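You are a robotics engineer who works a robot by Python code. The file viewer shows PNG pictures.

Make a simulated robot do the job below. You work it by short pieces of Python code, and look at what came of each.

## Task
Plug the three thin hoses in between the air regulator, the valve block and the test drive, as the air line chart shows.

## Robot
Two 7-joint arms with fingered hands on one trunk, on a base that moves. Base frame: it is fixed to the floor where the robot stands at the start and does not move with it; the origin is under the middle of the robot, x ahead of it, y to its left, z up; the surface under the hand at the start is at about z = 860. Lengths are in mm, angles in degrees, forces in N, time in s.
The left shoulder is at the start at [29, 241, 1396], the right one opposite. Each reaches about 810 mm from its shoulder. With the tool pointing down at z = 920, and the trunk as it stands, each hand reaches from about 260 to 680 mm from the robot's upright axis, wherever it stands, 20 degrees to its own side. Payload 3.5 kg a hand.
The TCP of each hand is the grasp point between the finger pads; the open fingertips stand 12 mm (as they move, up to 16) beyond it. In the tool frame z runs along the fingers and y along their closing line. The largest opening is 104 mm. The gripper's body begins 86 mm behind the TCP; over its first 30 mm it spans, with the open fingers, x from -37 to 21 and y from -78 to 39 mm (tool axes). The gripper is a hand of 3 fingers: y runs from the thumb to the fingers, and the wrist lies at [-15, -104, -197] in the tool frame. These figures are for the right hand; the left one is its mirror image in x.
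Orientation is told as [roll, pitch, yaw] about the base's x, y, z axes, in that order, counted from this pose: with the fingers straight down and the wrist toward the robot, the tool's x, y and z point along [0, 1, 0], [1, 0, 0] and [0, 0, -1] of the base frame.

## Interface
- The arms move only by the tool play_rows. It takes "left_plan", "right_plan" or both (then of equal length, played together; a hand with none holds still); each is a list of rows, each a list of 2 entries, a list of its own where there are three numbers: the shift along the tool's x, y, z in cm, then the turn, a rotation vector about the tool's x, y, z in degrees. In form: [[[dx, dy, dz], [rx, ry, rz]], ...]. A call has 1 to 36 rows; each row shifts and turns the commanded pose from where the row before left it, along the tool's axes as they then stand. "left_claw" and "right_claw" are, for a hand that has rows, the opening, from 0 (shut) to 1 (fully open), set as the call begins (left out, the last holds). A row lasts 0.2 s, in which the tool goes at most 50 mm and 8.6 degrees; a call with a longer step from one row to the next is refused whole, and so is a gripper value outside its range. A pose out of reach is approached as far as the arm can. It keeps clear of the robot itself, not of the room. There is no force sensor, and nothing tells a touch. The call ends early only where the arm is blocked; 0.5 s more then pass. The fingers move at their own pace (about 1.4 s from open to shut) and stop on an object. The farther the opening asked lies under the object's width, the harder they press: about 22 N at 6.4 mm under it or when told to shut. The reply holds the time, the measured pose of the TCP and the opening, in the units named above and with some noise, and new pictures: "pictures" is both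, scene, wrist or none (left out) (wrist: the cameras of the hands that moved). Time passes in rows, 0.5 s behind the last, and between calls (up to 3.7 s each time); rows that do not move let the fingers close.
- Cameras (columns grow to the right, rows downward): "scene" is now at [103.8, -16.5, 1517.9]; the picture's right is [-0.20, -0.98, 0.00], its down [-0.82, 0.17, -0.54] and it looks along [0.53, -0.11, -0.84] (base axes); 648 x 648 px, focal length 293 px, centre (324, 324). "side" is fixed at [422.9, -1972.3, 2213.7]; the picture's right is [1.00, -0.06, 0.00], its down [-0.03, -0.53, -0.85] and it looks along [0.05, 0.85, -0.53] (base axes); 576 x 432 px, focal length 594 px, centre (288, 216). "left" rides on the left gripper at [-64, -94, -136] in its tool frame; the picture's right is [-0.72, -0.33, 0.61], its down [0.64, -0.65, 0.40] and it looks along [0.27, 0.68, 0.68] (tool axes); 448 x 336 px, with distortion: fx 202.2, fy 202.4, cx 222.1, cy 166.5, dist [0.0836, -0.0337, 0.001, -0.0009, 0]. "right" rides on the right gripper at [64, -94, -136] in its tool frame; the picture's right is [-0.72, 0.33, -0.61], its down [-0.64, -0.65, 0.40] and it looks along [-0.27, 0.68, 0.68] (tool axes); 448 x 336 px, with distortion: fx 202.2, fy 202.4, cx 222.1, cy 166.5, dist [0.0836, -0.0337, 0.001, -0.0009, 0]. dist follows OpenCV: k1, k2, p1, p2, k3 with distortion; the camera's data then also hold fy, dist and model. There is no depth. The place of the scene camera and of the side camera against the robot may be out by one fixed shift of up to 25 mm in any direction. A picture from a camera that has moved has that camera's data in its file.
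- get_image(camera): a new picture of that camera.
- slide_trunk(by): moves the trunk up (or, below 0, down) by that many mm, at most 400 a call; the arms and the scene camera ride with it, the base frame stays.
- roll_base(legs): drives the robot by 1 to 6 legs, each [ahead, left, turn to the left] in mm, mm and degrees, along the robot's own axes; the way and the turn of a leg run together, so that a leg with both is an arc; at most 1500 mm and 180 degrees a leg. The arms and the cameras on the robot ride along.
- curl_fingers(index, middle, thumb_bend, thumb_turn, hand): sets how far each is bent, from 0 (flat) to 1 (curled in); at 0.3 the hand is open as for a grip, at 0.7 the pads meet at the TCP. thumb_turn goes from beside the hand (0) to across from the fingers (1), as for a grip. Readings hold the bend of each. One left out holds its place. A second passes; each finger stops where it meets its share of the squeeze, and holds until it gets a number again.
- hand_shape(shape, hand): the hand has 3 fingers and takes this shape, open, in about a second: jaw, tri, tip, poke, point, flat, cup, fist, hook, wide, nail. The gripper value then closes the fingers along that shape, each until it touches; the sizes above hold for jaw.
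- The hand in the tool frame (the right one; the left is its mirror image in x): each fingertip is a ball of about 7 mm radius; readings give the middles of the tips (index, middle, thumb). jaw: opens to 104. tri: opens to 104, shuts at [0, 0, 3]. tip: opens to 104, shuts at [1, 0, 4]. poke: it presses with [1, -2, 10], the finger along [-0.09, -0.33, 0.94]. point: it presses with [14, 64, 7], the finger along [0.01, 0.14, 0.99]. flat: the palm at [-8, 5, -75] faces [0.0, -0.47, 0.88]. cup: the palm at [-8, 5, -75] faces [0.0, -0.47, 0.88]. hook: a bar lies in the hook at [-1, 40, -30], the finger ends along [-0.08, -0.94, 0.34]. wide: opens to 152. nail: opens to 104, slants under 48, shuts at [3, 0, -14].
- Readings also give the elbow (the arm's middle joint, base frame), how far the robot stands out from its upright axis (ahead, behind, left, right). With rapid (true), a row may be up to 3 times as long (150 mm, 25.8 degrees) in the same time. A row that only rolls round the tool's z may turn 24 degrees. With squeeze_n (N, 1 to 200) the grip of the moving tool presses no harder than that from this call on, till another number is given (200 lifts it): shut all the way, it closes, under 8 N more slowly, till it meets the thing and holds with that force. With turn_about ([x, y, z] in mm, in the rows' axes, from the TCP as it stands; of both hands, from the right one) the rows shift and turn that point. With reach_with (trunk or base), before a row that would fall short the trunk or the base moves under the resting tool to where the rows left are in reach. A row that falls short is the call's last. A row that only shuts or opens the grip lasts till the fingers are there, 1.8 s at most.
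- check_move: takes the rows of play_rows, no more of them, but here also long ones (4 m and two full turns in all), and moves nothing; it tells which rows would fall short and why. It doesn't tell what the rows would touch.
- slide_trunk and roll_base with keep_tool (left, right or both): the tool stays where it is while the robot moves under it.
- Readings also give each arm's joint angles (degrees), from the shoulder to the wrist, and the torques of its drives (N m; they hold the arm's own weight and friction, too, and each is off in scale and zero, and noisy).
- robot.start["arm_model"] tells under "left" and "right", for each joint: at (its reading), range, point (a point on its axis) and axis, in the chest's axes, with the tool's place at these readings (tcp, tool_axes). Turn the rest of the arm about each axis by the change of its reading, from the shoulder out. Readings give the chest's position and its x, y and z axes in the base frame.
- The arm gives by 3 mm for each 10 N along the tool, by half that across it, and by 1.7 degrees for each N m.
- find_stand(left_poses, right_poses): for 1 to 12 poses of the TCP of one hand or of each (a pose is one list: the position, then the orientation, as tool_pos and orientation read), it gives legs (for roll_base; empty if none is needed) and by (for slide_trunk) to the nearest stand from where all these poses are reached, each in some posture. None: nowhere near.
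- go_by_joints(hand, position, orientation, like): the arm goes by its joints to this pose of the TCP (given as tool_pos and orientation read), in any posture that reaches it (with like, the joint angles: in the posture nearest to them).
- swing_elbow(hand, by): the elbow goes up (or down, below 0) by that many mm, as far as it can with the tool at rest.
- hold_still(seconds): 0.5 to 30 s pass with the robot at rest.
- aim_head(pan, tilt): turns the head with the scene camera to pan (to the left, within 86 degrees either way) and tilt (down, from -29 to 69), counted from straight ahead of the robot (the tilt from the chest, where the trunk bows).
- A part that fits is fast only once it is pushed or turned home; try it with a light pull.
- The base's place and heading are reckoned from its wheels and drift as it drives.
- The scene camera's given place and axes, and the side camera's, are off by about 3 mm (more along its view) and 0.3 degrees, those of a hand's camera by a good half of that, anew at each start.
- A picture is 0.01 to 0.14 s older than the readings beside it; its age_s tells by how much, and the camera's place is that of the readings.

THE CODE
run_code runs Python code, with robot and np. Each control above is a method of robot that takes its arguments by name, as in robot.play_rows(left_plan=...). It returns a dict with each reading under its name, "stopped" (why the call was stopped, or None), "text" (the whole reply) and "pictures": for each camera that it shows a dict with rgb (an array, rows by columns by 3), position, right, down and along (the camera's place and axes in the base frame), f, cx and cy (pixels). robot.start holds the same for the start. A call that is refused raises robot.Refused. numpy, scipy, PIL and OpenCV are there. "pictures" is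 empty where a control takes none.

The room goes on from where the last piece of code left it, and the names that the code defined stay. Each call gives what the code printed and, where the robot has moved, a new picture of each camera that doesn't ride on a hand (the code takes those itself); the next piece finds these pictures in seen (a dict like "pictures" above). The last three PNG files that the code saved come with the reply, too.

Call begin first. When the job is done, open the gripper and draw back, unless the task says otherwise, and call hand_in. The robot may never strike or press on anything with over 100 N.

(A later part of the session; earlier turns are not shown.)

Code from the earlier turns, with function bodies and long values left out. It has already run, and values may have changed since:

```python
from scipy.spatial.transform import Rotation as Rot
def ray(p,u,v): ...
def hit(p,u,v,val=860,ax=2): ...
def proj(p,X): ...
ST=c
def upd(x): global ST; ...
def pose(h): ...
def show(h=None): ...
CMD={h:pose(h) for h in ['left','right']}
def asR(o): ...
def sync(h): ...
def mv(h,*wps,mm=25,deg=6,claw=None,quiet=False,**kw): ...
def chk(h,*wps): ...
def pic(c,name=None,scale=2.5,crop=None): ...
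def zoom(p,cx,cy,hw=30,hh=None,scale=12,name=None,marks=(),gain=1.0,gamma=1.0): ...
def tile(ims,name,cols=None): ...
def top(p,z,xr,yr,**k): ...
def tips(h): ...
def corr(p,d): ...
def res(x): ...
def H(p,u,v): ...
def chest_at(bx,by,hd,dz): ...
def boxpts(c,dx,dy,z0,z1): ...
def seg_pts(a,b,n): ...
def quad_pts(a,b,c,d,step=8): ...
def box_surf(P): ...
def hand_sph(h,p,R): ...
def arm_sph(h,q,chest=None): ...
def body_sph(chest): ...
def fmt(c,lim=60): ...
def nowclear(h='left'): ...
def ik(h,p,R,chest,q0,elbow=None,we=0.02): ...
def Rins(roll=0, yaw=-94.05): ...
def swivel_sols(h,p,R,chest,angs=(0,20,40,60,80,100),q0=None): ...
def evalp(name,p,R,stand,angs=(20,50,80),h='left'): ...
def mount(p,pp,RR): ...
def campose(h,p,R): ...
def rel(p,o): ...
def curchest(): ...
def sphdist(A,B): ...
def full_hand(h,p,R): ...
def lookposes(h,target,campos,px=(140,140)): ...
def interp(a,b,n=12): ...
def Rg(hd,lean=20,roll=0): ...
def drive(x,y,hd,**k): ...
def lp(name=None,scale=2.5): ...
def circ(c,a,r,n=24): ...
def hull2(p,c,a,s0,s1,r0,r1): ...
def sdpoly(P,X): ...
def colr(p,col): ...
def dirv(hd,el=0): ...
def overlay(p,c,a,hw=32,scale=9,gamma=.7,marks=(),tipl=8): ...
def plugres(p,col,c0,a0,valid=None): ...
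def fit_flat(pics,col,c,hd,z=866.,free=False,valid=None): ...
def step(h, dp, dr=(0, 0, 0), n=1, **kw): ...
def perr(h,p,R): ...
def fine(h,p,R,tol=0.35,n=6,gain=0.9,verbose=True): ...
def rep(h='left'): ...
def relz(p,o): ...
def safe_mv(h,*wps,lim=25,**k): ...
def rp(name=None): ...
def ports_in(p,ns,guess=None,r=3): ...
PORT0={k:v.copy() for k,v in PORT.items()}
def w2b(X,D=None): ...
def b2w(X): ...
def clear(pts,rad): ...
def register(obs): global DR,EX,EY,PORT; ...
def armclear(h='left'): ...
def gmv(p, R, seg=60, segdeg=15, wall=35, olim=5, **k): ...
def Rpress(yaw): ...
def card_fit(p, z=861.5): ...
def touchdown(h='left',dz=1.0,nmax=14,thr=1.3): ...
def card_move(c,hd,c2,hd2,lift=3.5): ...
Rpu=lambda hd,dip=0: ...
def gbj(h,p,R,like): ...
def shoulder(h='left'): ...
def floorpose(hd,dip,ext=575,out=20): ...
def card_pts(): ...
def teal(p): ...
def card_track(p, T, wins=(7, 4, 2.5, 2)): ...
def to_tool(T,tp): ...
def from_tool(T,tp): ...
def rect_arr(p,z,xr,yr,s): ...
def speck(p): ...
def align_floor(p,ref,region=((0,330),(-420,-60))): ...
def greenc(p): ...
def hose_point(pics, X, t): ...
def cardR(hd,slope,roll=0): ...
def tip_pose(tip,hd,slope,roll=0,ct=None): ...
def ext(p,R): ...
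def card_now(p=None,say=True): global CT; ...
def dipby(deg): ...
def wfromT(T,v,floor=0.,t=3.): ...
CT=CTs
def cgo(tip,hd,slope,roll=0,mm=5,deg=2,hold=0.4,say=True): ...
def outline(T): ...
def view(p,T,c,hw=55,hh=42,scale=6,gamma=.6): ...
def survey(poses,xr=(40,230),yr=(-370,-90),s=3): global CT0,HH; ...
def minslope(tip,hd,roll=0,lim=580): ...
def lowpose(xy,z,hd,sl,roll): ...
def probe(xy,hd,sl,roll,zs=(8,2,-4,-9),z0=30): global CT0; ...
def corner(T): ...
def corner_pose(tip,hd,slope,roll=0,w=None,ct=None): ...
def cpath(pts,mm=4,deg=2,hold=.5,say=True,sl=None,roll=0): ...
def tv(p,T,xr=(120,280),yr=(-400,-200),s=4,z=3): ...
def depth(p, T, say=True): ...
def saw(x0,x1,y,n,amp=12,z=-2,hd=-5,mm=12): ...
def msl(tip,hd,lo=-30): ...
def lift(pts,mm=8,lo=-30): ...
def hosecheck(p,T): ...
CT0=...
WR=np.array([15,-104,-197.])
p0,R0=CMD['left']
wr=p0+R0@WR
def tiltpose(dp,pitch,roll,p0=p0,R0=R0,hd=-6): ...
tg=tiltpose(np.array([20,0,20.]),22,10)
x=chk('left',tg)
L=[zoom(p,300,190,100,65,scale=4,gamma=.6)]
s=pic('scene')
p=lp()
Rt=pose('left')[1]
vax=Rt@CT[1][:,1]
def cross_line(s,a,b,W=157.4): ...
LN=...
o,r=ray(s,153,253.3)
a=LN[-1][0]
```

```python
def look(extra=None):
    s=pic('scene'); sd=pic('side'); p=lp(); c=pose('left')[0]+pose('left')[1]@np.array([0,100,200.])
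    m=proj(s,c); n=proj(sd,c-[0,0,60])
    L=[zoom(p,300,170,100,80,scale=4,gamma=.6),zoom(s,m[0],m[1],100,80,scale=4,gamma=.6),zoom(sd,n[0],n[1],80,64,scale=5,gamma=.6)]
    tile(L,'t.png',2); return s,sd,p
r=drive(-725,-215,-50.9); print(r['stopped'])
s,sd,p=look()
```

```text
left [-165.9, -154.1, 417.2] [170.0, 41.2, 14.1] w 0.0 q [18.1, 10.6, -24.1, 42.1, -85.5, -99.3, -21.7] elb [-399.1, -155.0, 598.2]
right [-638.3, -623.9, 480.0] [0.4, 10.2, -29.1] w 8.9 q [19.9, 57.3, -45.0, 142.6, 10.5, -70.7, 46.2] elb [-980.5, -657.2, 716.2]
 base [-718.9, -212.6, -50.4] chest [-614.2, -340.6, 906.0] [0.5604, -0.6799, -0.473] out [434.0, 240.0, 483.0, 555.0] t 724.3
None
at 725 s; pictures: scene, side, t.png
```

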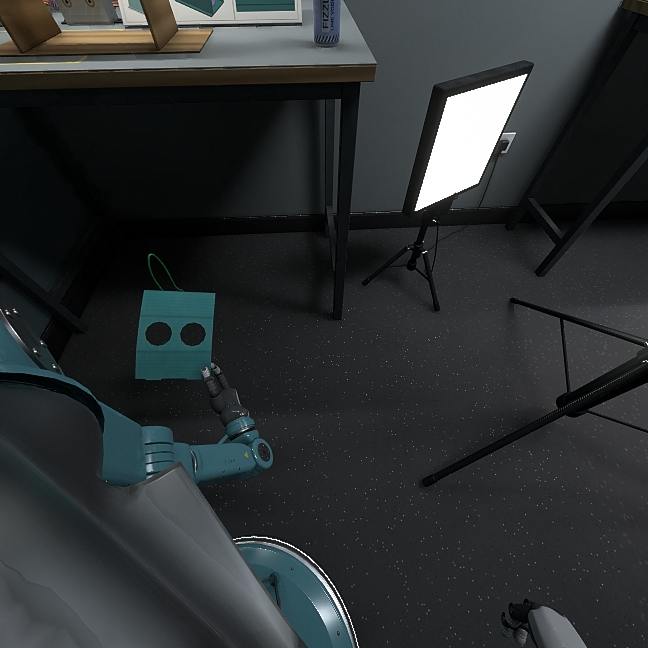

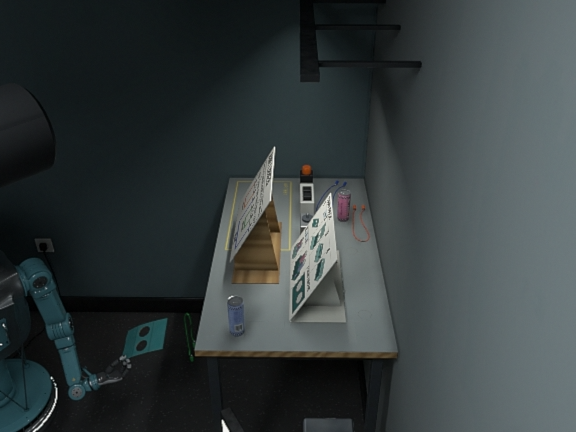

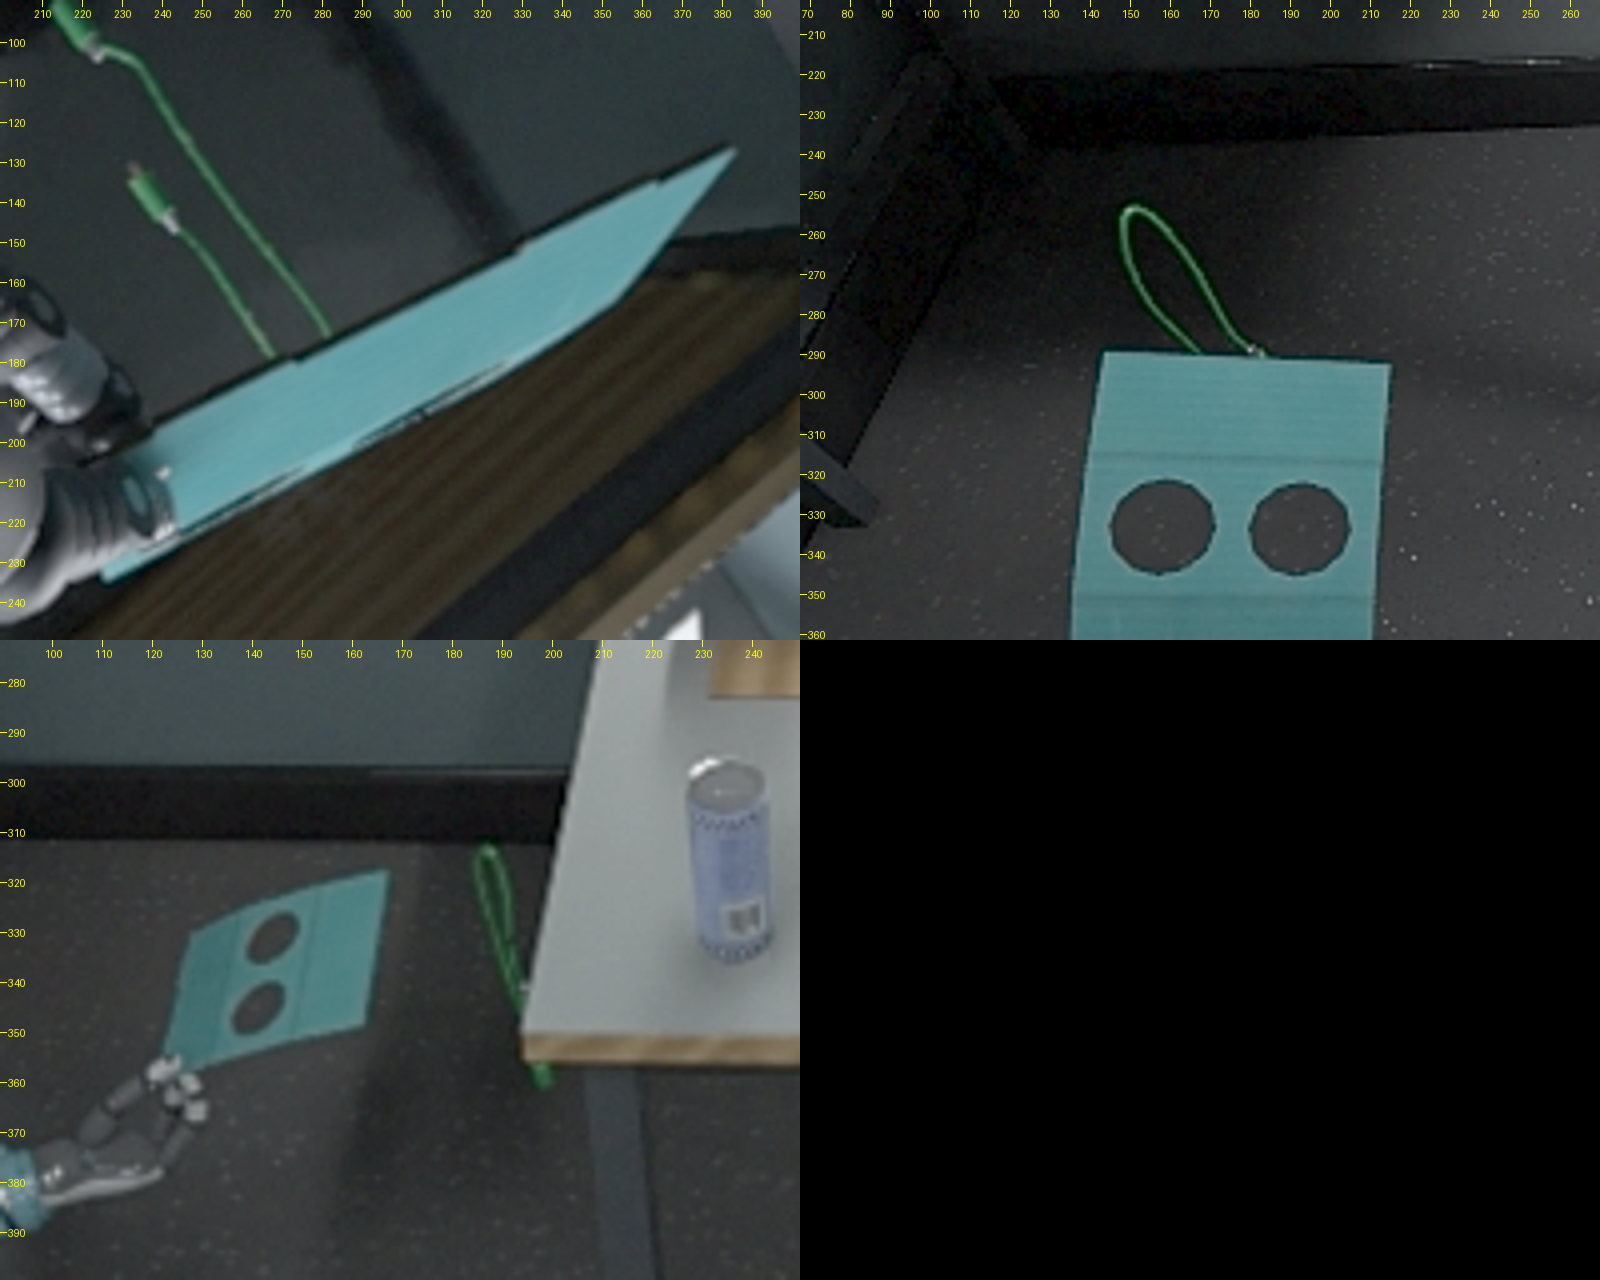

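```python
p0,R0=CMD['left']; tg=(p0+[10,90,160],R0); x=chk('left',tg)
assert 'every row is in reach' in x['text']
mv('left',(p0+[0,2,4],R0),mm=2,quiet=True) if False else None
def smove(tg,vmax=16,deg=2):
    # smooth start and stop
    a=CMD['left']; b=(np.array(tg[0],float),asR(tg[1])); rv=Rot.from_matrix(a[1].T@b[1]).as_rotvec()
    n=int(np.ceil(1.6*max(np.linalg.norm(b[0]-a[0])/vmax,np.degrees(np.linalg.norm(rv))/deg,3)))
    W=[(a[0]+(b[0]-a[0])*f,a[1]@Rot.from_rotvec(rv*f).as_matrix()) for f in .5-.5*np.cos(np.pi*np.arange(1,n+1)/n)]
    return mv('left',*W,mm=45,deg=8,quiet=True)
smove(tg,20); show('left')
x=upd(robot.slide_trunk(by=150)); print(x['stopped']); sync('left'); sync('right'); show()
s,sd,p=look()
```

```text
every row is in reach
left fingertips at the last pose, as now bent (base frame): [[-153.0, -57.0, 577.0], [-146.0, -73.0, 579.0], [-159.0, -65.0, 584.0]]
left [-156.8, -65.0, 574.5] [170.0, 41.2, 14.1] w 0.0 q [-18.6, 29.5, -10.3, 103.1, -82.5, -98.9, -44.7] elb [-418.4, 24.8, 697.2]
 base [-723.6, -207.8, -50.6] chest [-615.6, -341.6, 905.6] [0.5603, -0.6799, -0.4731] out [434.0, 240.0, 548.0, 555.0] t 731.7
None
left [-156.6, -65.0, 725.7] [170.1, 41.0, 14.3] w 0.0 q [-20.5, 16.8, 0.4, 99.8, -91.5, -82.7, -52.7] elb [-487.6, 22.2, 802.2]
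right [-639.6, -621.9, 627.7] [0.5, 10.5, -29.1] w 8.9 q [13.2, 46.6, -35.2, 132.6, 21.2, -74.1, 32.0] elb [-986.4, -595.6, 828.8]
 base [-723.5, -207.9, -50.6] chest [-659.9, -287.3, 1055.8] [0.6109, -0.7413, -0.2778] out [433.0, 240.0, 548.0, 522.0] t 734.2
at 735 s; pictures: scene, side, t.png
```

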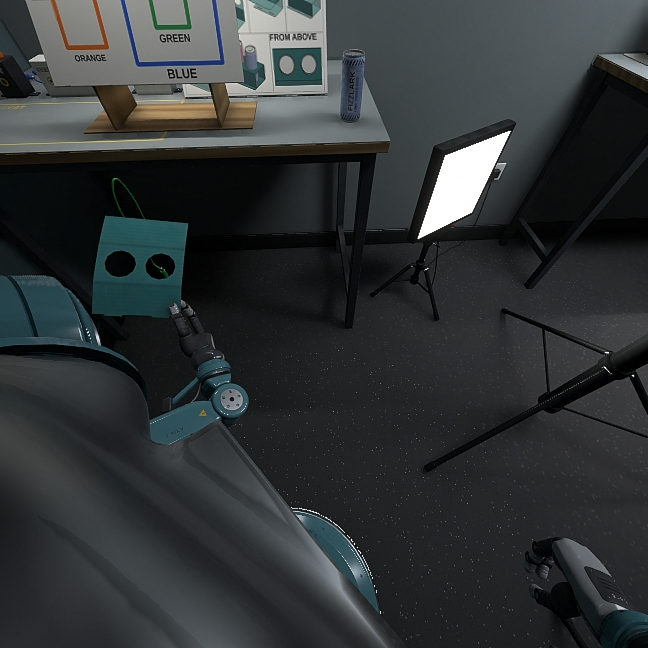

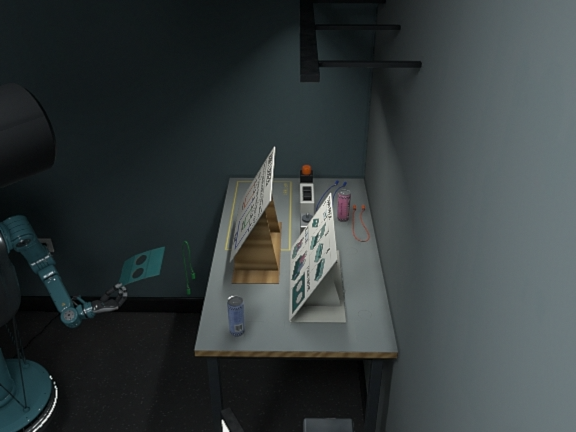

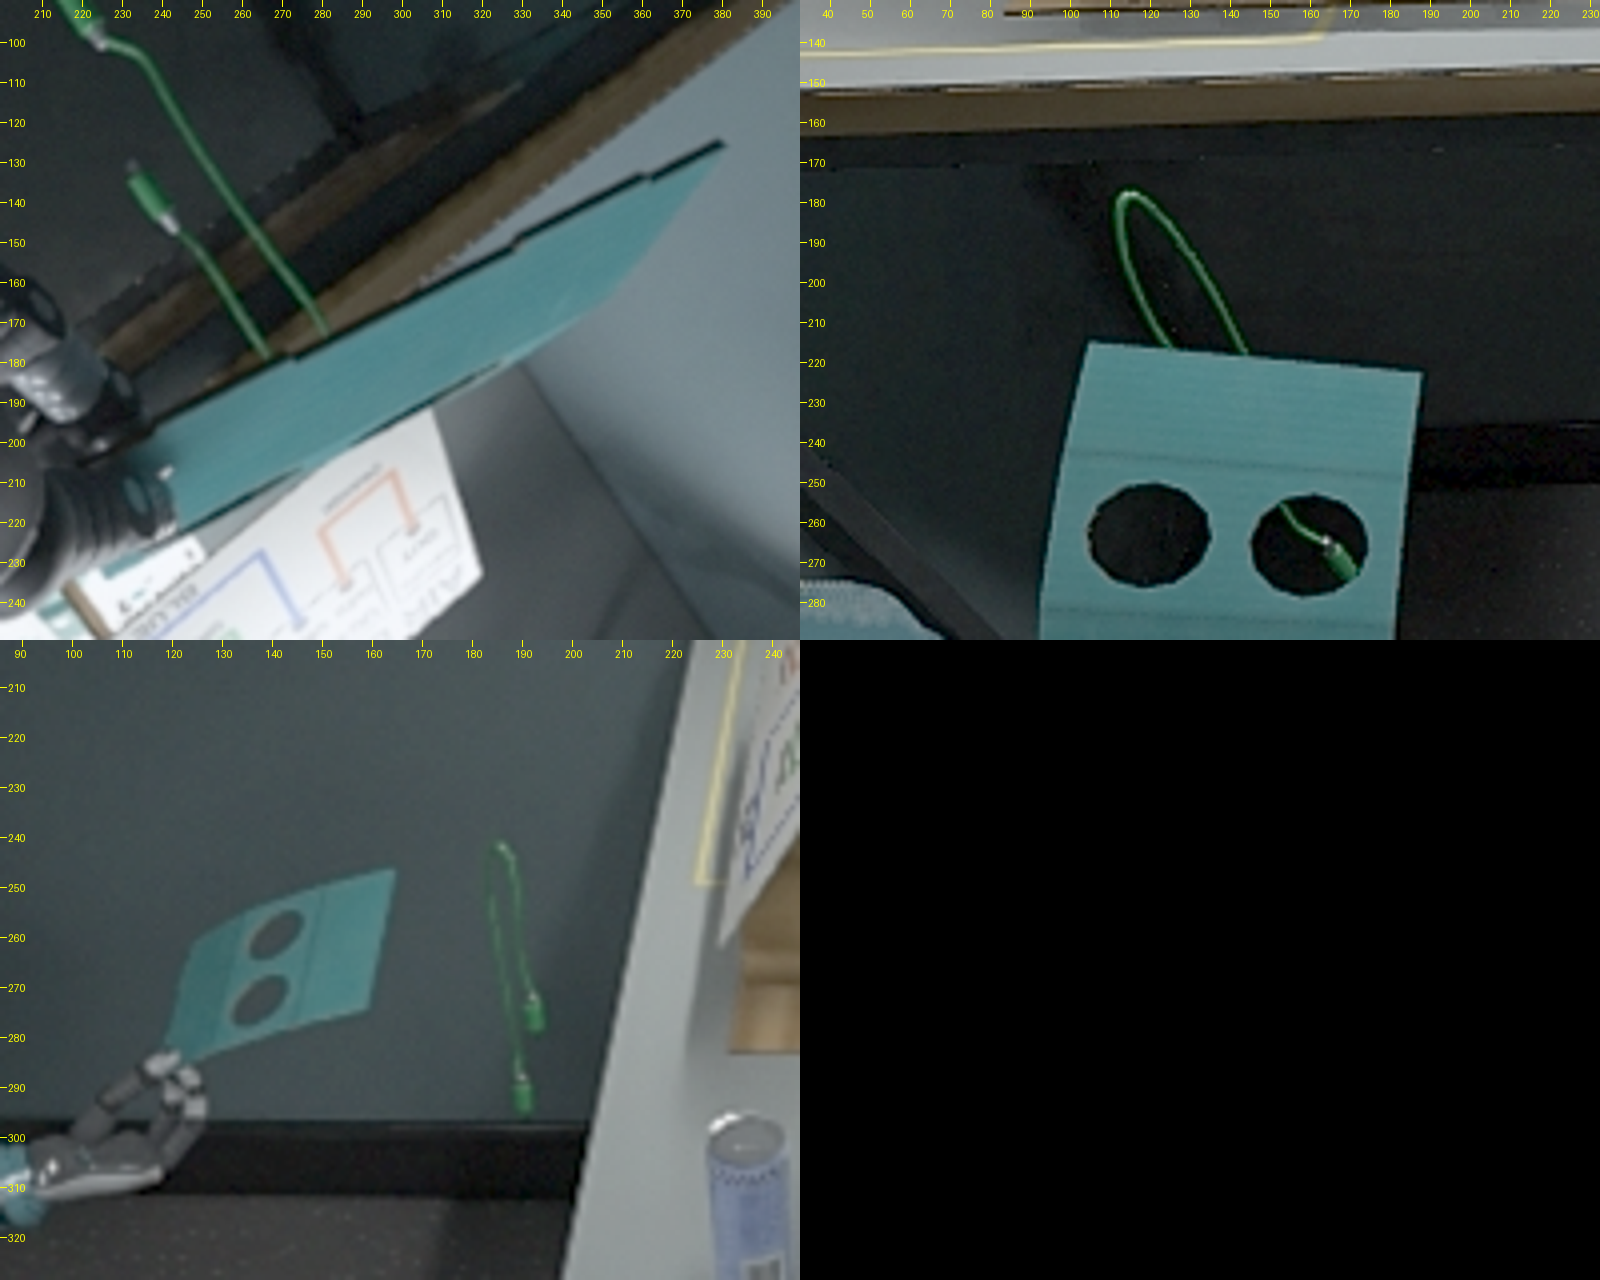

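```python
x=upd(robot.slide_trunk(by=340)); print(x['stopped']); sync('left'); sync('right'); show()
p0,R0=CMD['left']; tg=(np.array([-60,200,1080.]),R0); x=chk('left',tg)
if 'every row is in reach' in x['text']: smove(tg,20); show('left')
s,sd,p=look()
```

```text
None
left [-155.7, -64.9, 1065.4] [169.9, 41.1, 14.1] w 0.0 q [-19.0, 10.3, 4.8, 90.9, -96.6, -73.4, -58.6] elb [-524.9, 17.6, 1107.7]
right [-639.0, -623.5, 969.5] [0.7, 10.2, -29.0] w 8.9 q [12.7, 38.5, -34.6, 116.1, 29.0, -74.7, 22.3] elb [-978.9, -553.9, 1157.7]
 base [-723.5, -207.8, -50.6] chest [-718.0, -216.9, 1392.6] [0.6358, -0.7714, -0.0259] out [434.0, 240.0, 548.0, 491.0] t 741.9
every row is in reach
left fingertips at the last pose, as now bent (base frame): [[-57.0, 208.0, 1081.0], [-50.0, 191.0, 1083.0], [-64.0, 200.0, 1088.0]]
left [-59.2, 200.0, 1080.0] [170.2, 41.0, 14.2] w 0.0 q [-35.0, 33.9, 22.4, 69.4, -85.7, -58.0, -25.8] elb [-458.0, 126.6, 1185.1]
 base [-723.6, -207.8, -50.6] chest [-718.6, -217.2, 1396.3] [0.6358, -0.7715, -0.0254] out [434.0, 240.0, 790.0, 491.0] t 747.1
at 747 s; pictures: scene, side, t.png
```

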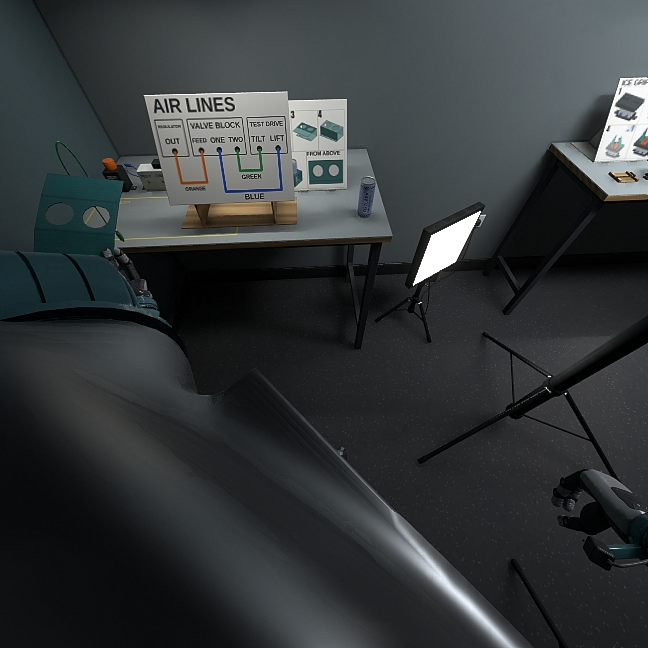

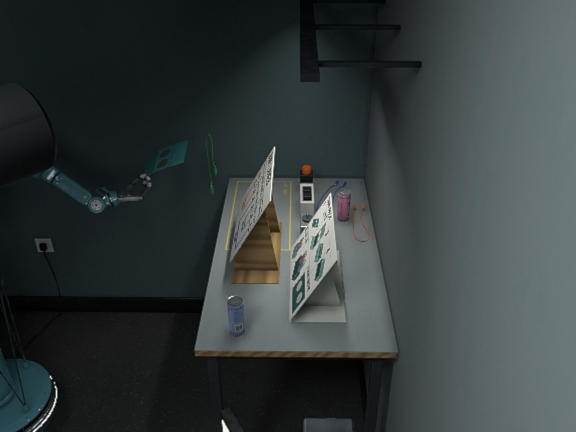

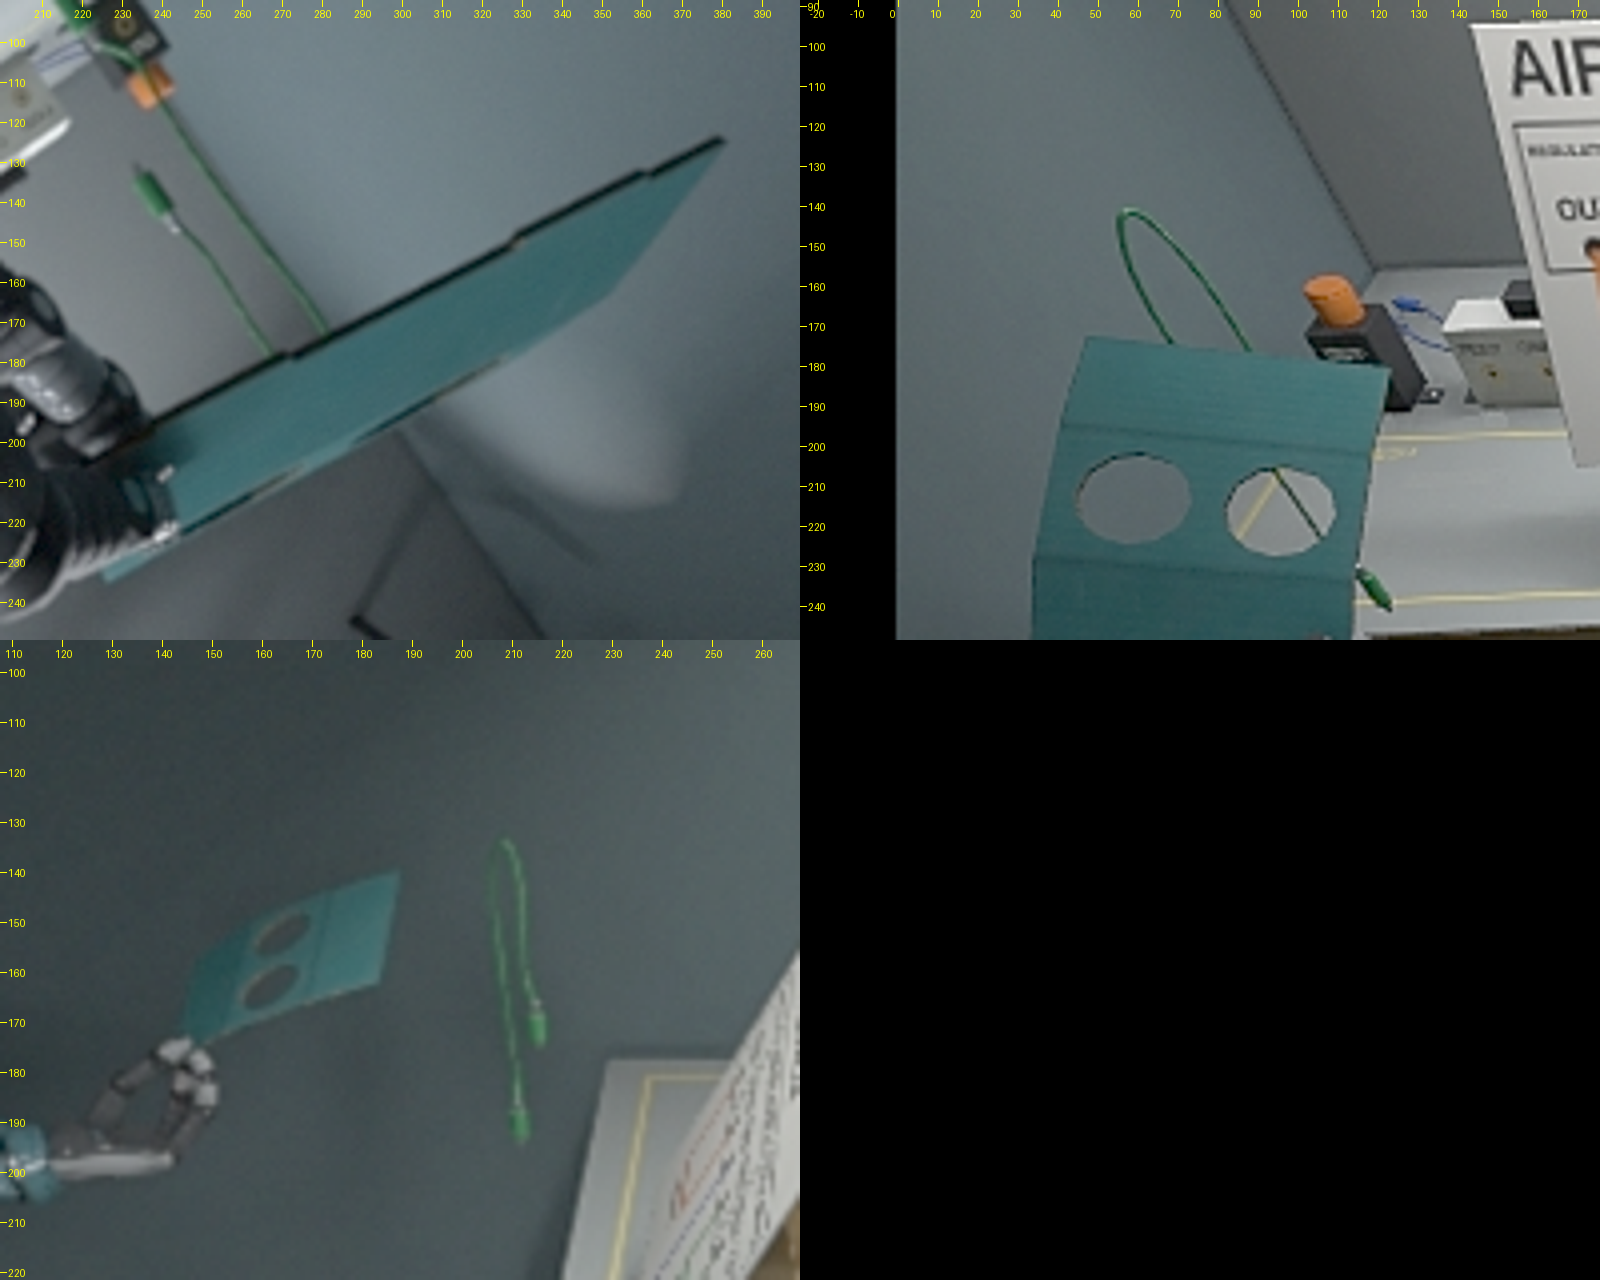

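```python
r=drive(-490,-40,-15,keep_tool='left'); print(r['stopped'])
p0,R0=CMD['left']; tg=(np.array([120,270,1090.]),R0); x=chk('left',tg)
if 'every row is in reach' in x['text']: smove(tg,18); show('left')
upd(robot.aim_head(pan=35,tilt=35))
s,sd,p=look()
```

```text
left [-56.6, 205.6, 1080.2] [169.8, 41.1, 14.3] w 0.0 q [-18.6, 10.8, -18.2, 97.1, -108.1, -62.6, -58.3] elb [-458.5, 252.3, 1108.9]
right [-176.2, -323.1, 970.2] [0.5, 10.1, 6.6] w 8.9 q [12.6, 38.4, -34.7, 115.9, 28.8, -74.4, 22.3] elb [-493.3, -463.2, 1158.4]
 base [-488.6, -42.3, -14.8] chest [-477.1, -38.7, 1396.3] [0.9667, -0.2548, -0.0255] out [434.0, 240.0, 363.0, 490.0] t 755.1
None
every row is in reach
left fingertips at the last pose, as now bent (base frame): [[122.0, 278.0, 1091.0], [128.0, 263.0, 1091.0], [115.0, 270.0, 1097.0]]
left [118.3, 269.7, 1090.6] [169.9, 41.4, 14.4] w 0.0 q [8.0, 18.2, -13.2, 72.1, -98.2, -50.6, -52.7] elb [-316.1, 256.5, 1110.0]
 base [-488.6, -42.3, -14.8] chest [-477.2, -39.0, 1396.1] [0.9667, -0.2548, -0.0254] out [535.0, 240.0, 471.0, 491.0] t 758.9
at 760 s; pictures: scene, side, t.png
```

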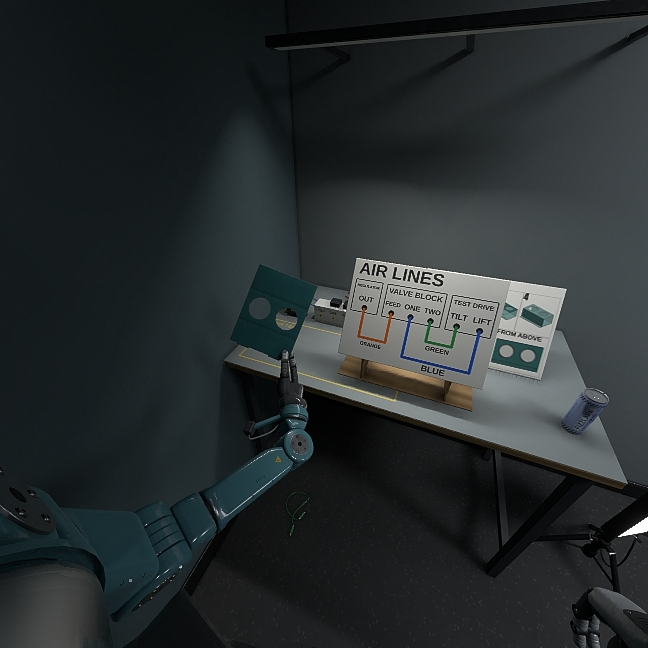

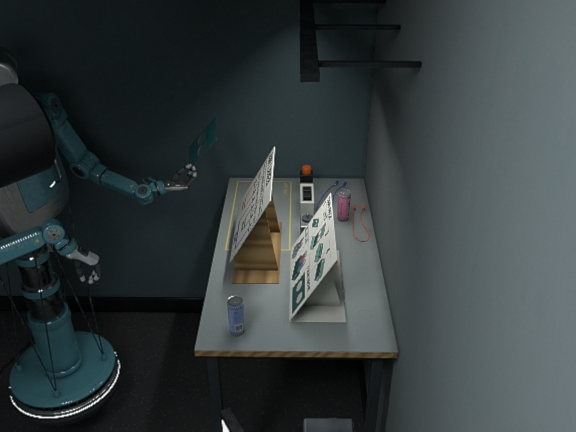

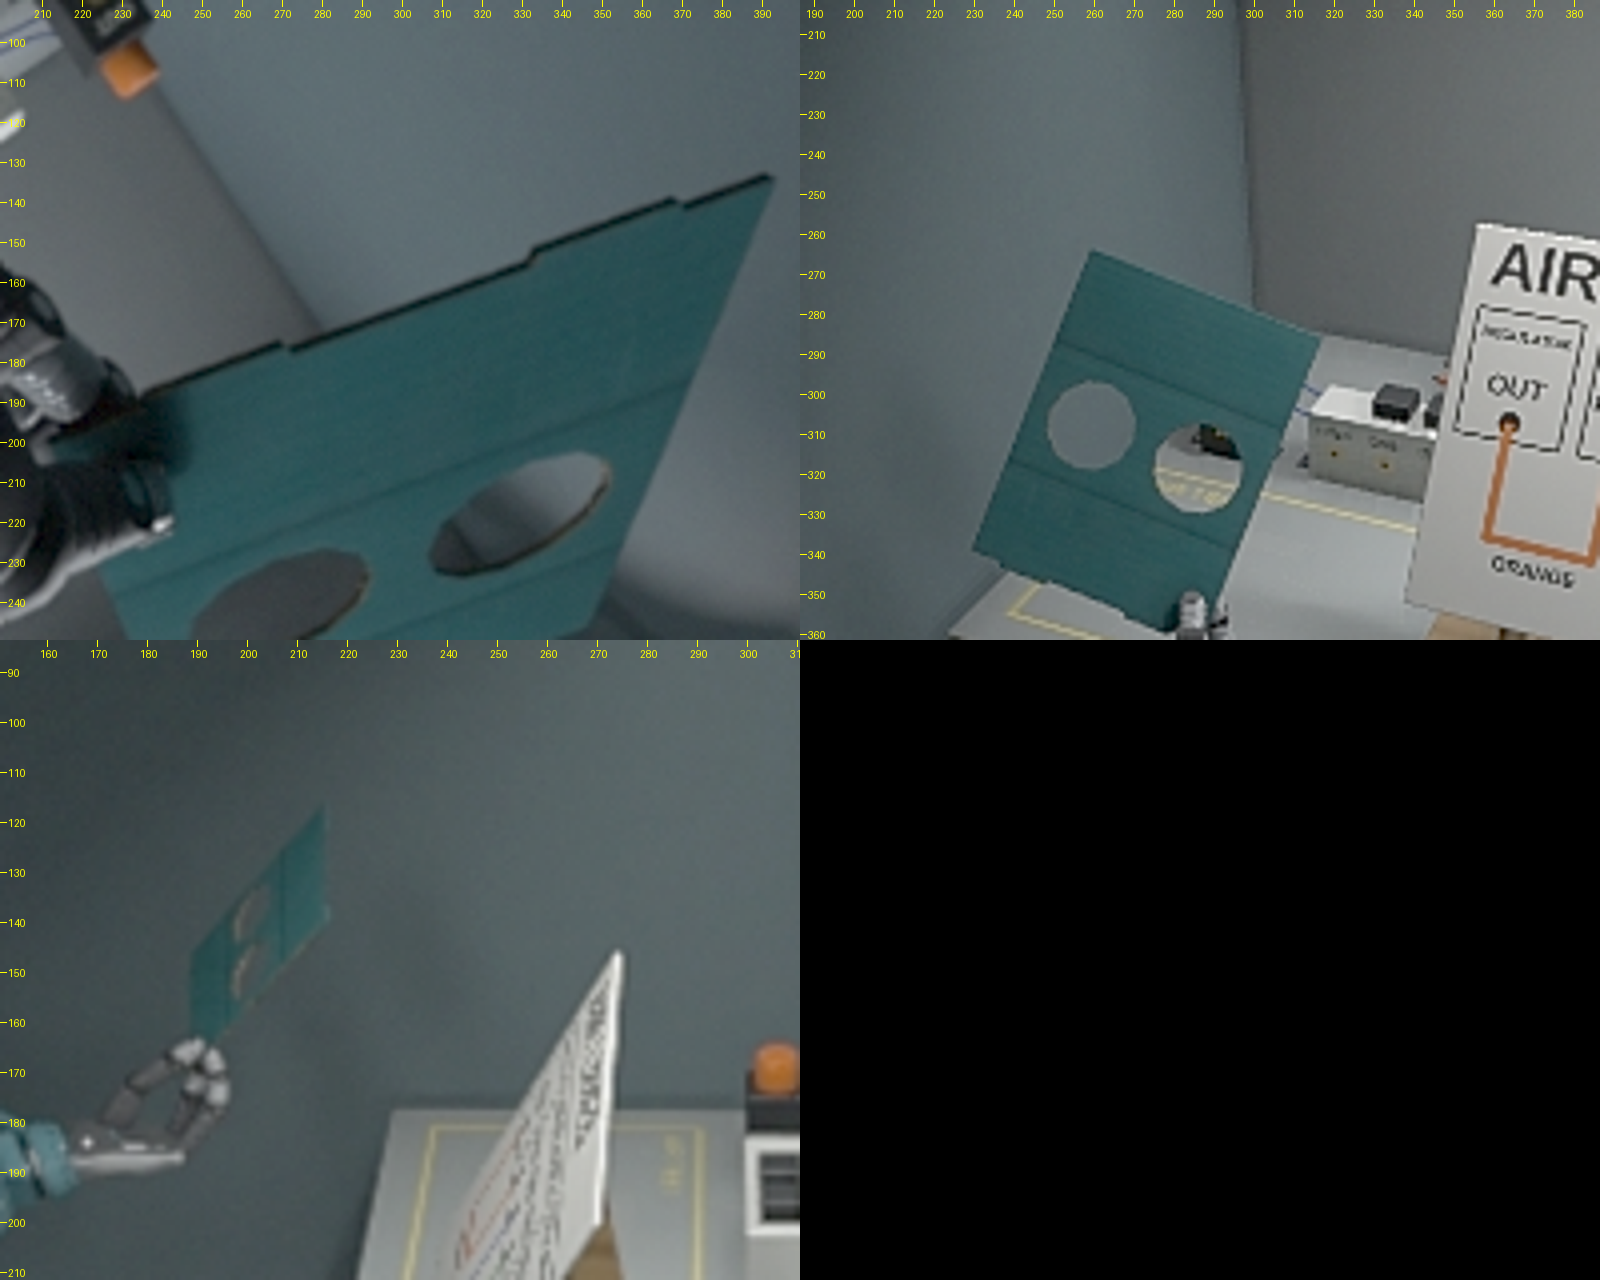

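```python
upd(robot.aim_head(pan=35,tilt=60)); s=pic('scene')
G=greenc(s); G[:250]=0; yy,xx=np.nonzero(G>15); X=np.array([hit(s,u,v,3) for u,v in zip(xx,yy)]); m=np.median(X,0); print(m,len(X))
top(s,3,(m[0]-200,m[0]+200),(m[1]-250,m[1]+300),s=2,grid=50,gamma=.55).save('t.png')
CT=(np.array([-13.2,-6.2,105.4]),Rot.from_euler('x',0).as_matrix()@np.array(CT0[1])); 
print(CT0, 'CTR' in globals())
```

```text
[1107.2  127.1    3. ] 62
(array([-18.3,  19. , 100.8]), array([[ 0.5, -0.9,  0.1],
       [ 0.4,  0.1, -0.9],
       [ 0.8,  0.5,  0.3]])) True
at 761 s; pictures: scene, side, t.png
```

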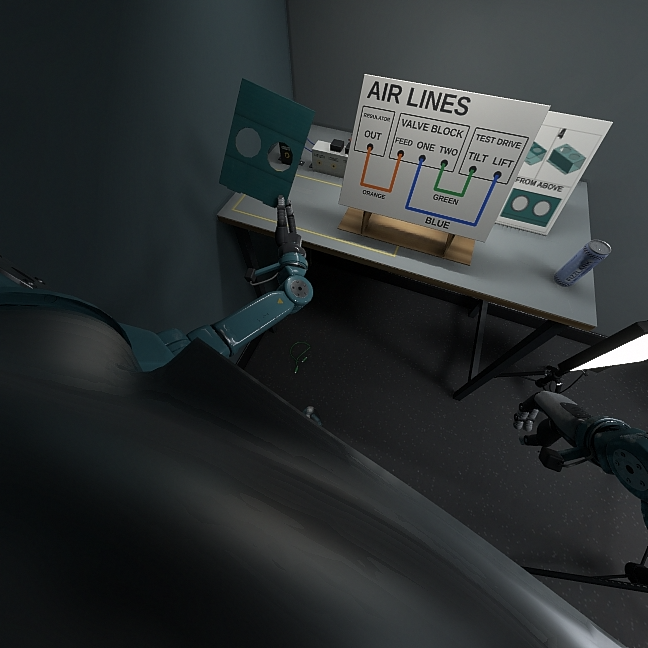

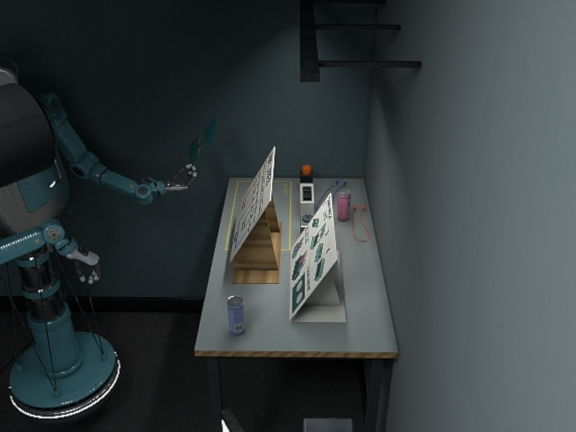

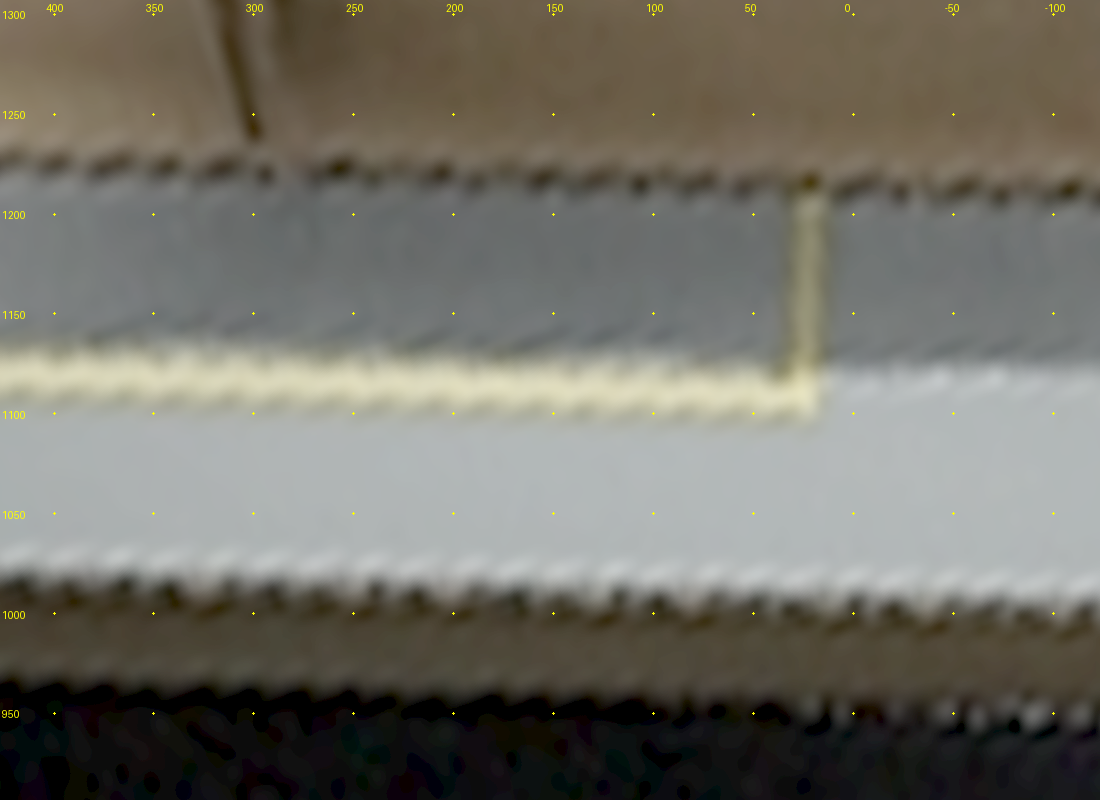

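```python
m=hit(s,301,357,3); print(m)
L=[top(s,3,(m[0]-200,m[0]+200),(m[1]-220,m[1]+330),s=1.6,grid=50,gamma=.5)]
a=np.radians(27.9+0)
R0c=np.array([[0.5,-0.866,0],[0,0,-1],[0.866,0.5,0]])
CT=(np.array([-13.2,-12,105.4]),Rot.from_euler('x',5,degrees=True).as_matrix()@R0c); p,T=card_now(); print(CT,corner(CT))
L.append(view(p,T,T[0],hw=110,hh=80,scale=4)); tile(L,'t.png',2)
```

```text
[184.9 334.3   3. ]
t 761.4 near [  1.9  -1.3 -23.1] far [-38.6 -20.6 231.1] TIP [ 225.3  378.3 1269.7] slope 52.8 ny -0.22 107 0.25 ext 503
(array([-18.4, -10.9, 104. ]), array([[ 0.5, -0.9,  0. ],
       [-0.1, -0. , -1. ],
       [ 0.9,  0.5, -0.1]])) [  4.7 -27.3 310.8]
at 761 s; pictures: t.png
```

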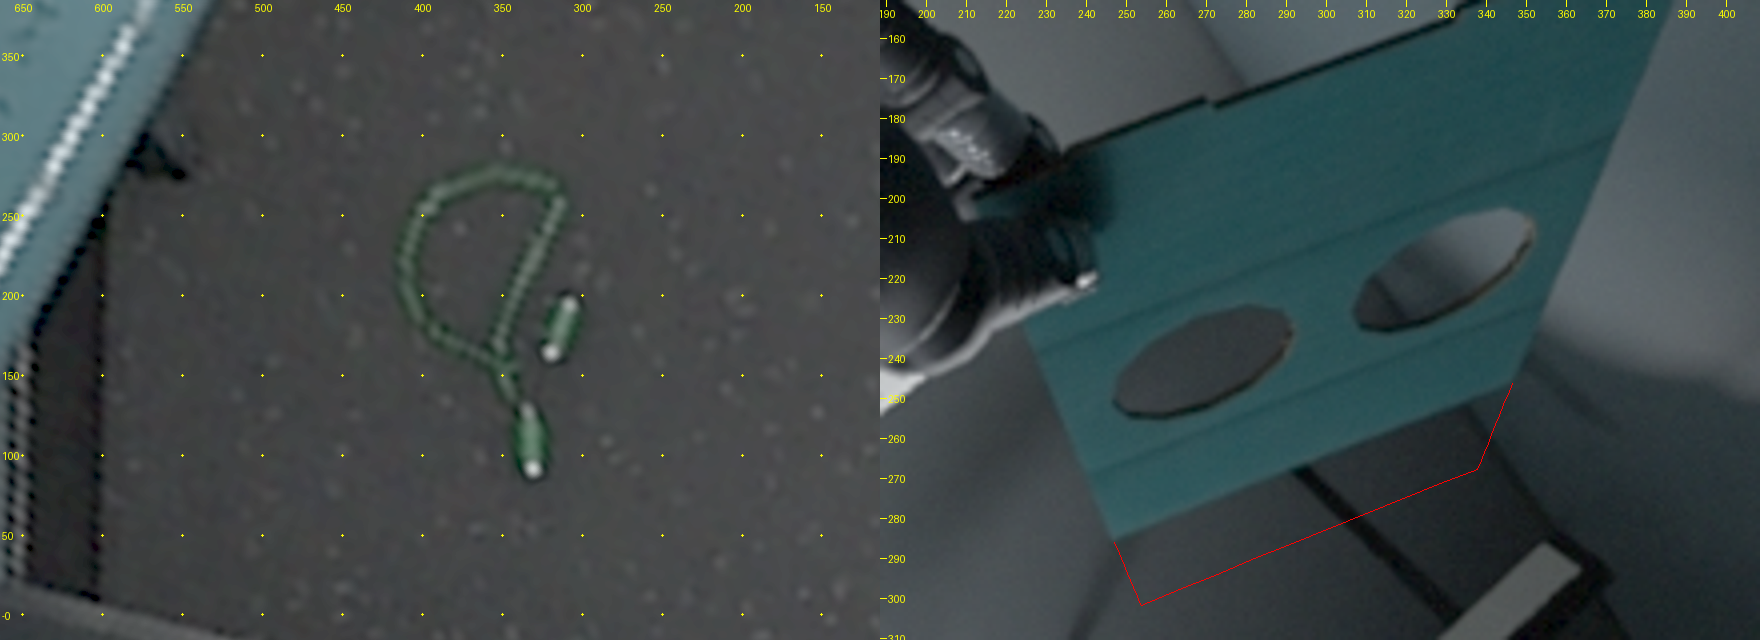

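```python
CT0=(np.array([-14.5,-6,105.4]),R0c@Rot.from_euler('z',0.5,degrees=True).as_matrix()); print(corner(CT0))
tg=corner_pose((170,380,1020),20,0); print(tg[0]); x=chk('left',tg)
smove(tg,25,3); show('left'); p,T=card_now(); CT0=CT; print(corner(CT))
r=drive(-560,190,-50,keep_tool='left'); print(r['stopped'],fmt(armclear(),200))
p,T=card_now()
```

```text
[ 12.1  -7.  312.4]
[-124.8  276.2 1013. ]
every row is in reach
left fingertips at the last pose, as now bent (base frame): [[-124.0, 283.0, 1010.0], [-118.0, 269.0, 1009.0], [-124.0, 278.0, 1021.0]]
left [-124.6, 276.2, 1015.1] [-140.9, 89.6, 60.9] w 0.0 q [-41.6, 20.5, -6.1, 131.0, -39.1, -59.1, -109.1] elb [-535.5, 331.0, 1169.1]
 base [-488.5, -42.3, -14.8] chest [-477.2, -39.1, 1396.1] [0.9667, -0.2548, -0.0254] out [434.0, 240.0, 414.0, 491.0] t 767.0
t 767.0 near [  2.9  -2.1 -21.2] far [-36.1  -4.7 234. ] TIP [  79.2  396.6 1021.2] slope 1.2 ny -0.02 107 0.26 ext 293
[  7.7  -5.8 313.6]
left [-125.9, 280.4, 1012.8] [-68.1, 89.8, 134.0] w 0.0 q [-31.2, -3.0, -8.6, 126.1, -58.9, -82.2, -101.2] elb [-460.6, 425.1, 1131.4]
right [-469.0, -215.3, 970.2] [0.4, 10.3, -28.5] w 8.9 q [12.6, 38.4, -34.7, 115.9, 28.8, -74.5, 22.3] elb [-810.3, -146.7, 1156.0]
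 base [-557.8, 194.0, -49.7] chest [-552.2, 190.8, 1397.5] [0.6455, -0.7633, -0.0259] out [434.0, 240.0, 401.0, 491.0] t 772.5
None {'lwall': 124}
t 772.5 near [  1.3  -4.4 -22.4] far [-35.7  -5.9 233. ] TIP [  76.6  401.1 1018.6] slope 0.5 ny -0.01 107 0.25 ext 317
at 773 s; pictures: scene, side
```

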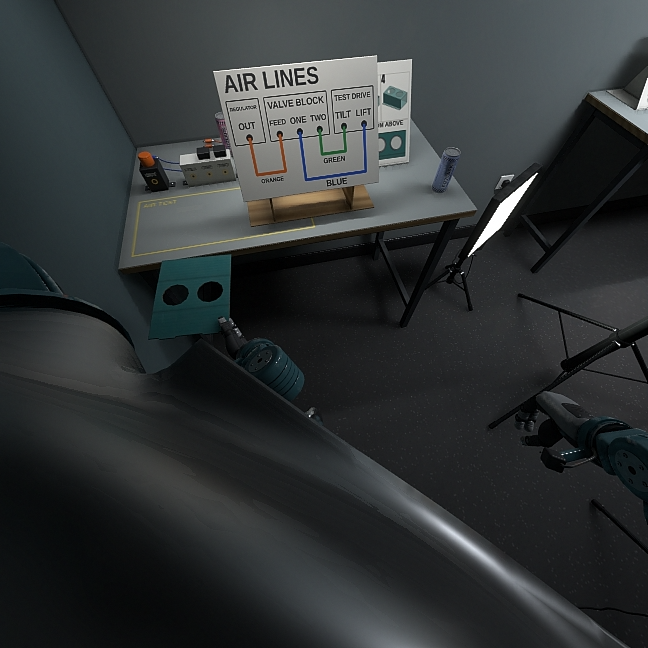

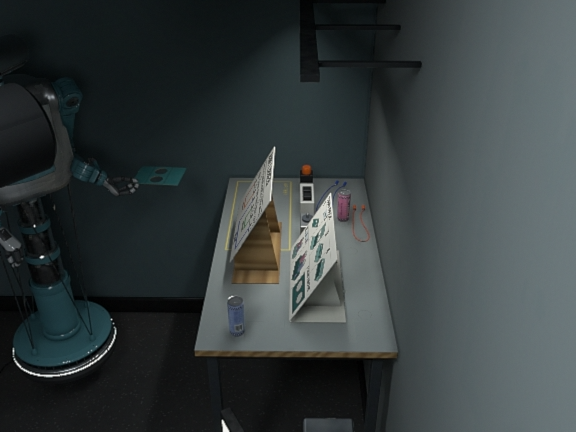

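```python
x=upd(robot.slide_trunk(by=-170,keep_tool='left')); print(x['stopped']); sync('left'); sync('right'); show(); print(shoulder(),fmt(armclear(),200))
tg=corner_pose((190,380,1320),20,-62); print(tg[0],ext(*tg)); 
tg2=corner_pose((430,410,1320),20,-55); print(tg2[0],ext(*tg2))
tg3=corner_pose((520,480,1150),20,-25); print(tg3[0],ext(*tg3))
tg4=corner_pose((550,380,880),10,20); print(tg4[0],ext(*tg4))
x=chk('left',tg,tg2,tg3,tg4)
s=pic('scene'); m=proj(s,PORT0['FEED']); zoom(s,m[0],m[1],60,35,scale=12,name='t.png',marks=[proj(s,PORT0[k]) for k in PORT0])
```

```text
None
left [-126.4, 280.5, 1013.9] [-39.9, 89.8, 162.3] w 0.0 q [-30.4, -4.3, -10.8, 142.0, -60.5, -90.4, -114.1] elb [-461.5, 413.2, 1055.5]
right [-467.1, -214.9, 893.6] [0.4, 10.3, -28.5] w 8.9 q [12.3, 39.0, -34.3, 117.9, 27.9, -74.6, 23.0] elb [-814.5, -150.4, 1082.2]
 base [-557.8, 194.1, -49.7] chest [-546.2, 182.8, 1321.2] [0.6447, -0.7625, -0.0539] out [433.0, 240.0, 400.0, 493.0] t 774.3
[-349.8  323.  1320.1] {'lwall': 134}
[  53.5  332.8 1041.5] 470.7567605774055
[ 262.7  351.5 1061.1] 563.7179814965614
[ 253.3  385.4 1014.4] 496.5750176135609
[258.2 330.9 984.2] 496.4207287159763
every row is in reach
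left fingertips at the last pose, as now bent (base frame): [[260.0, 336.0, 979.0], [262.0, 320.0, 980.0], [263.0, 332.0, 990.0]]
at 774 s; pictures: scene, side, t.png
```

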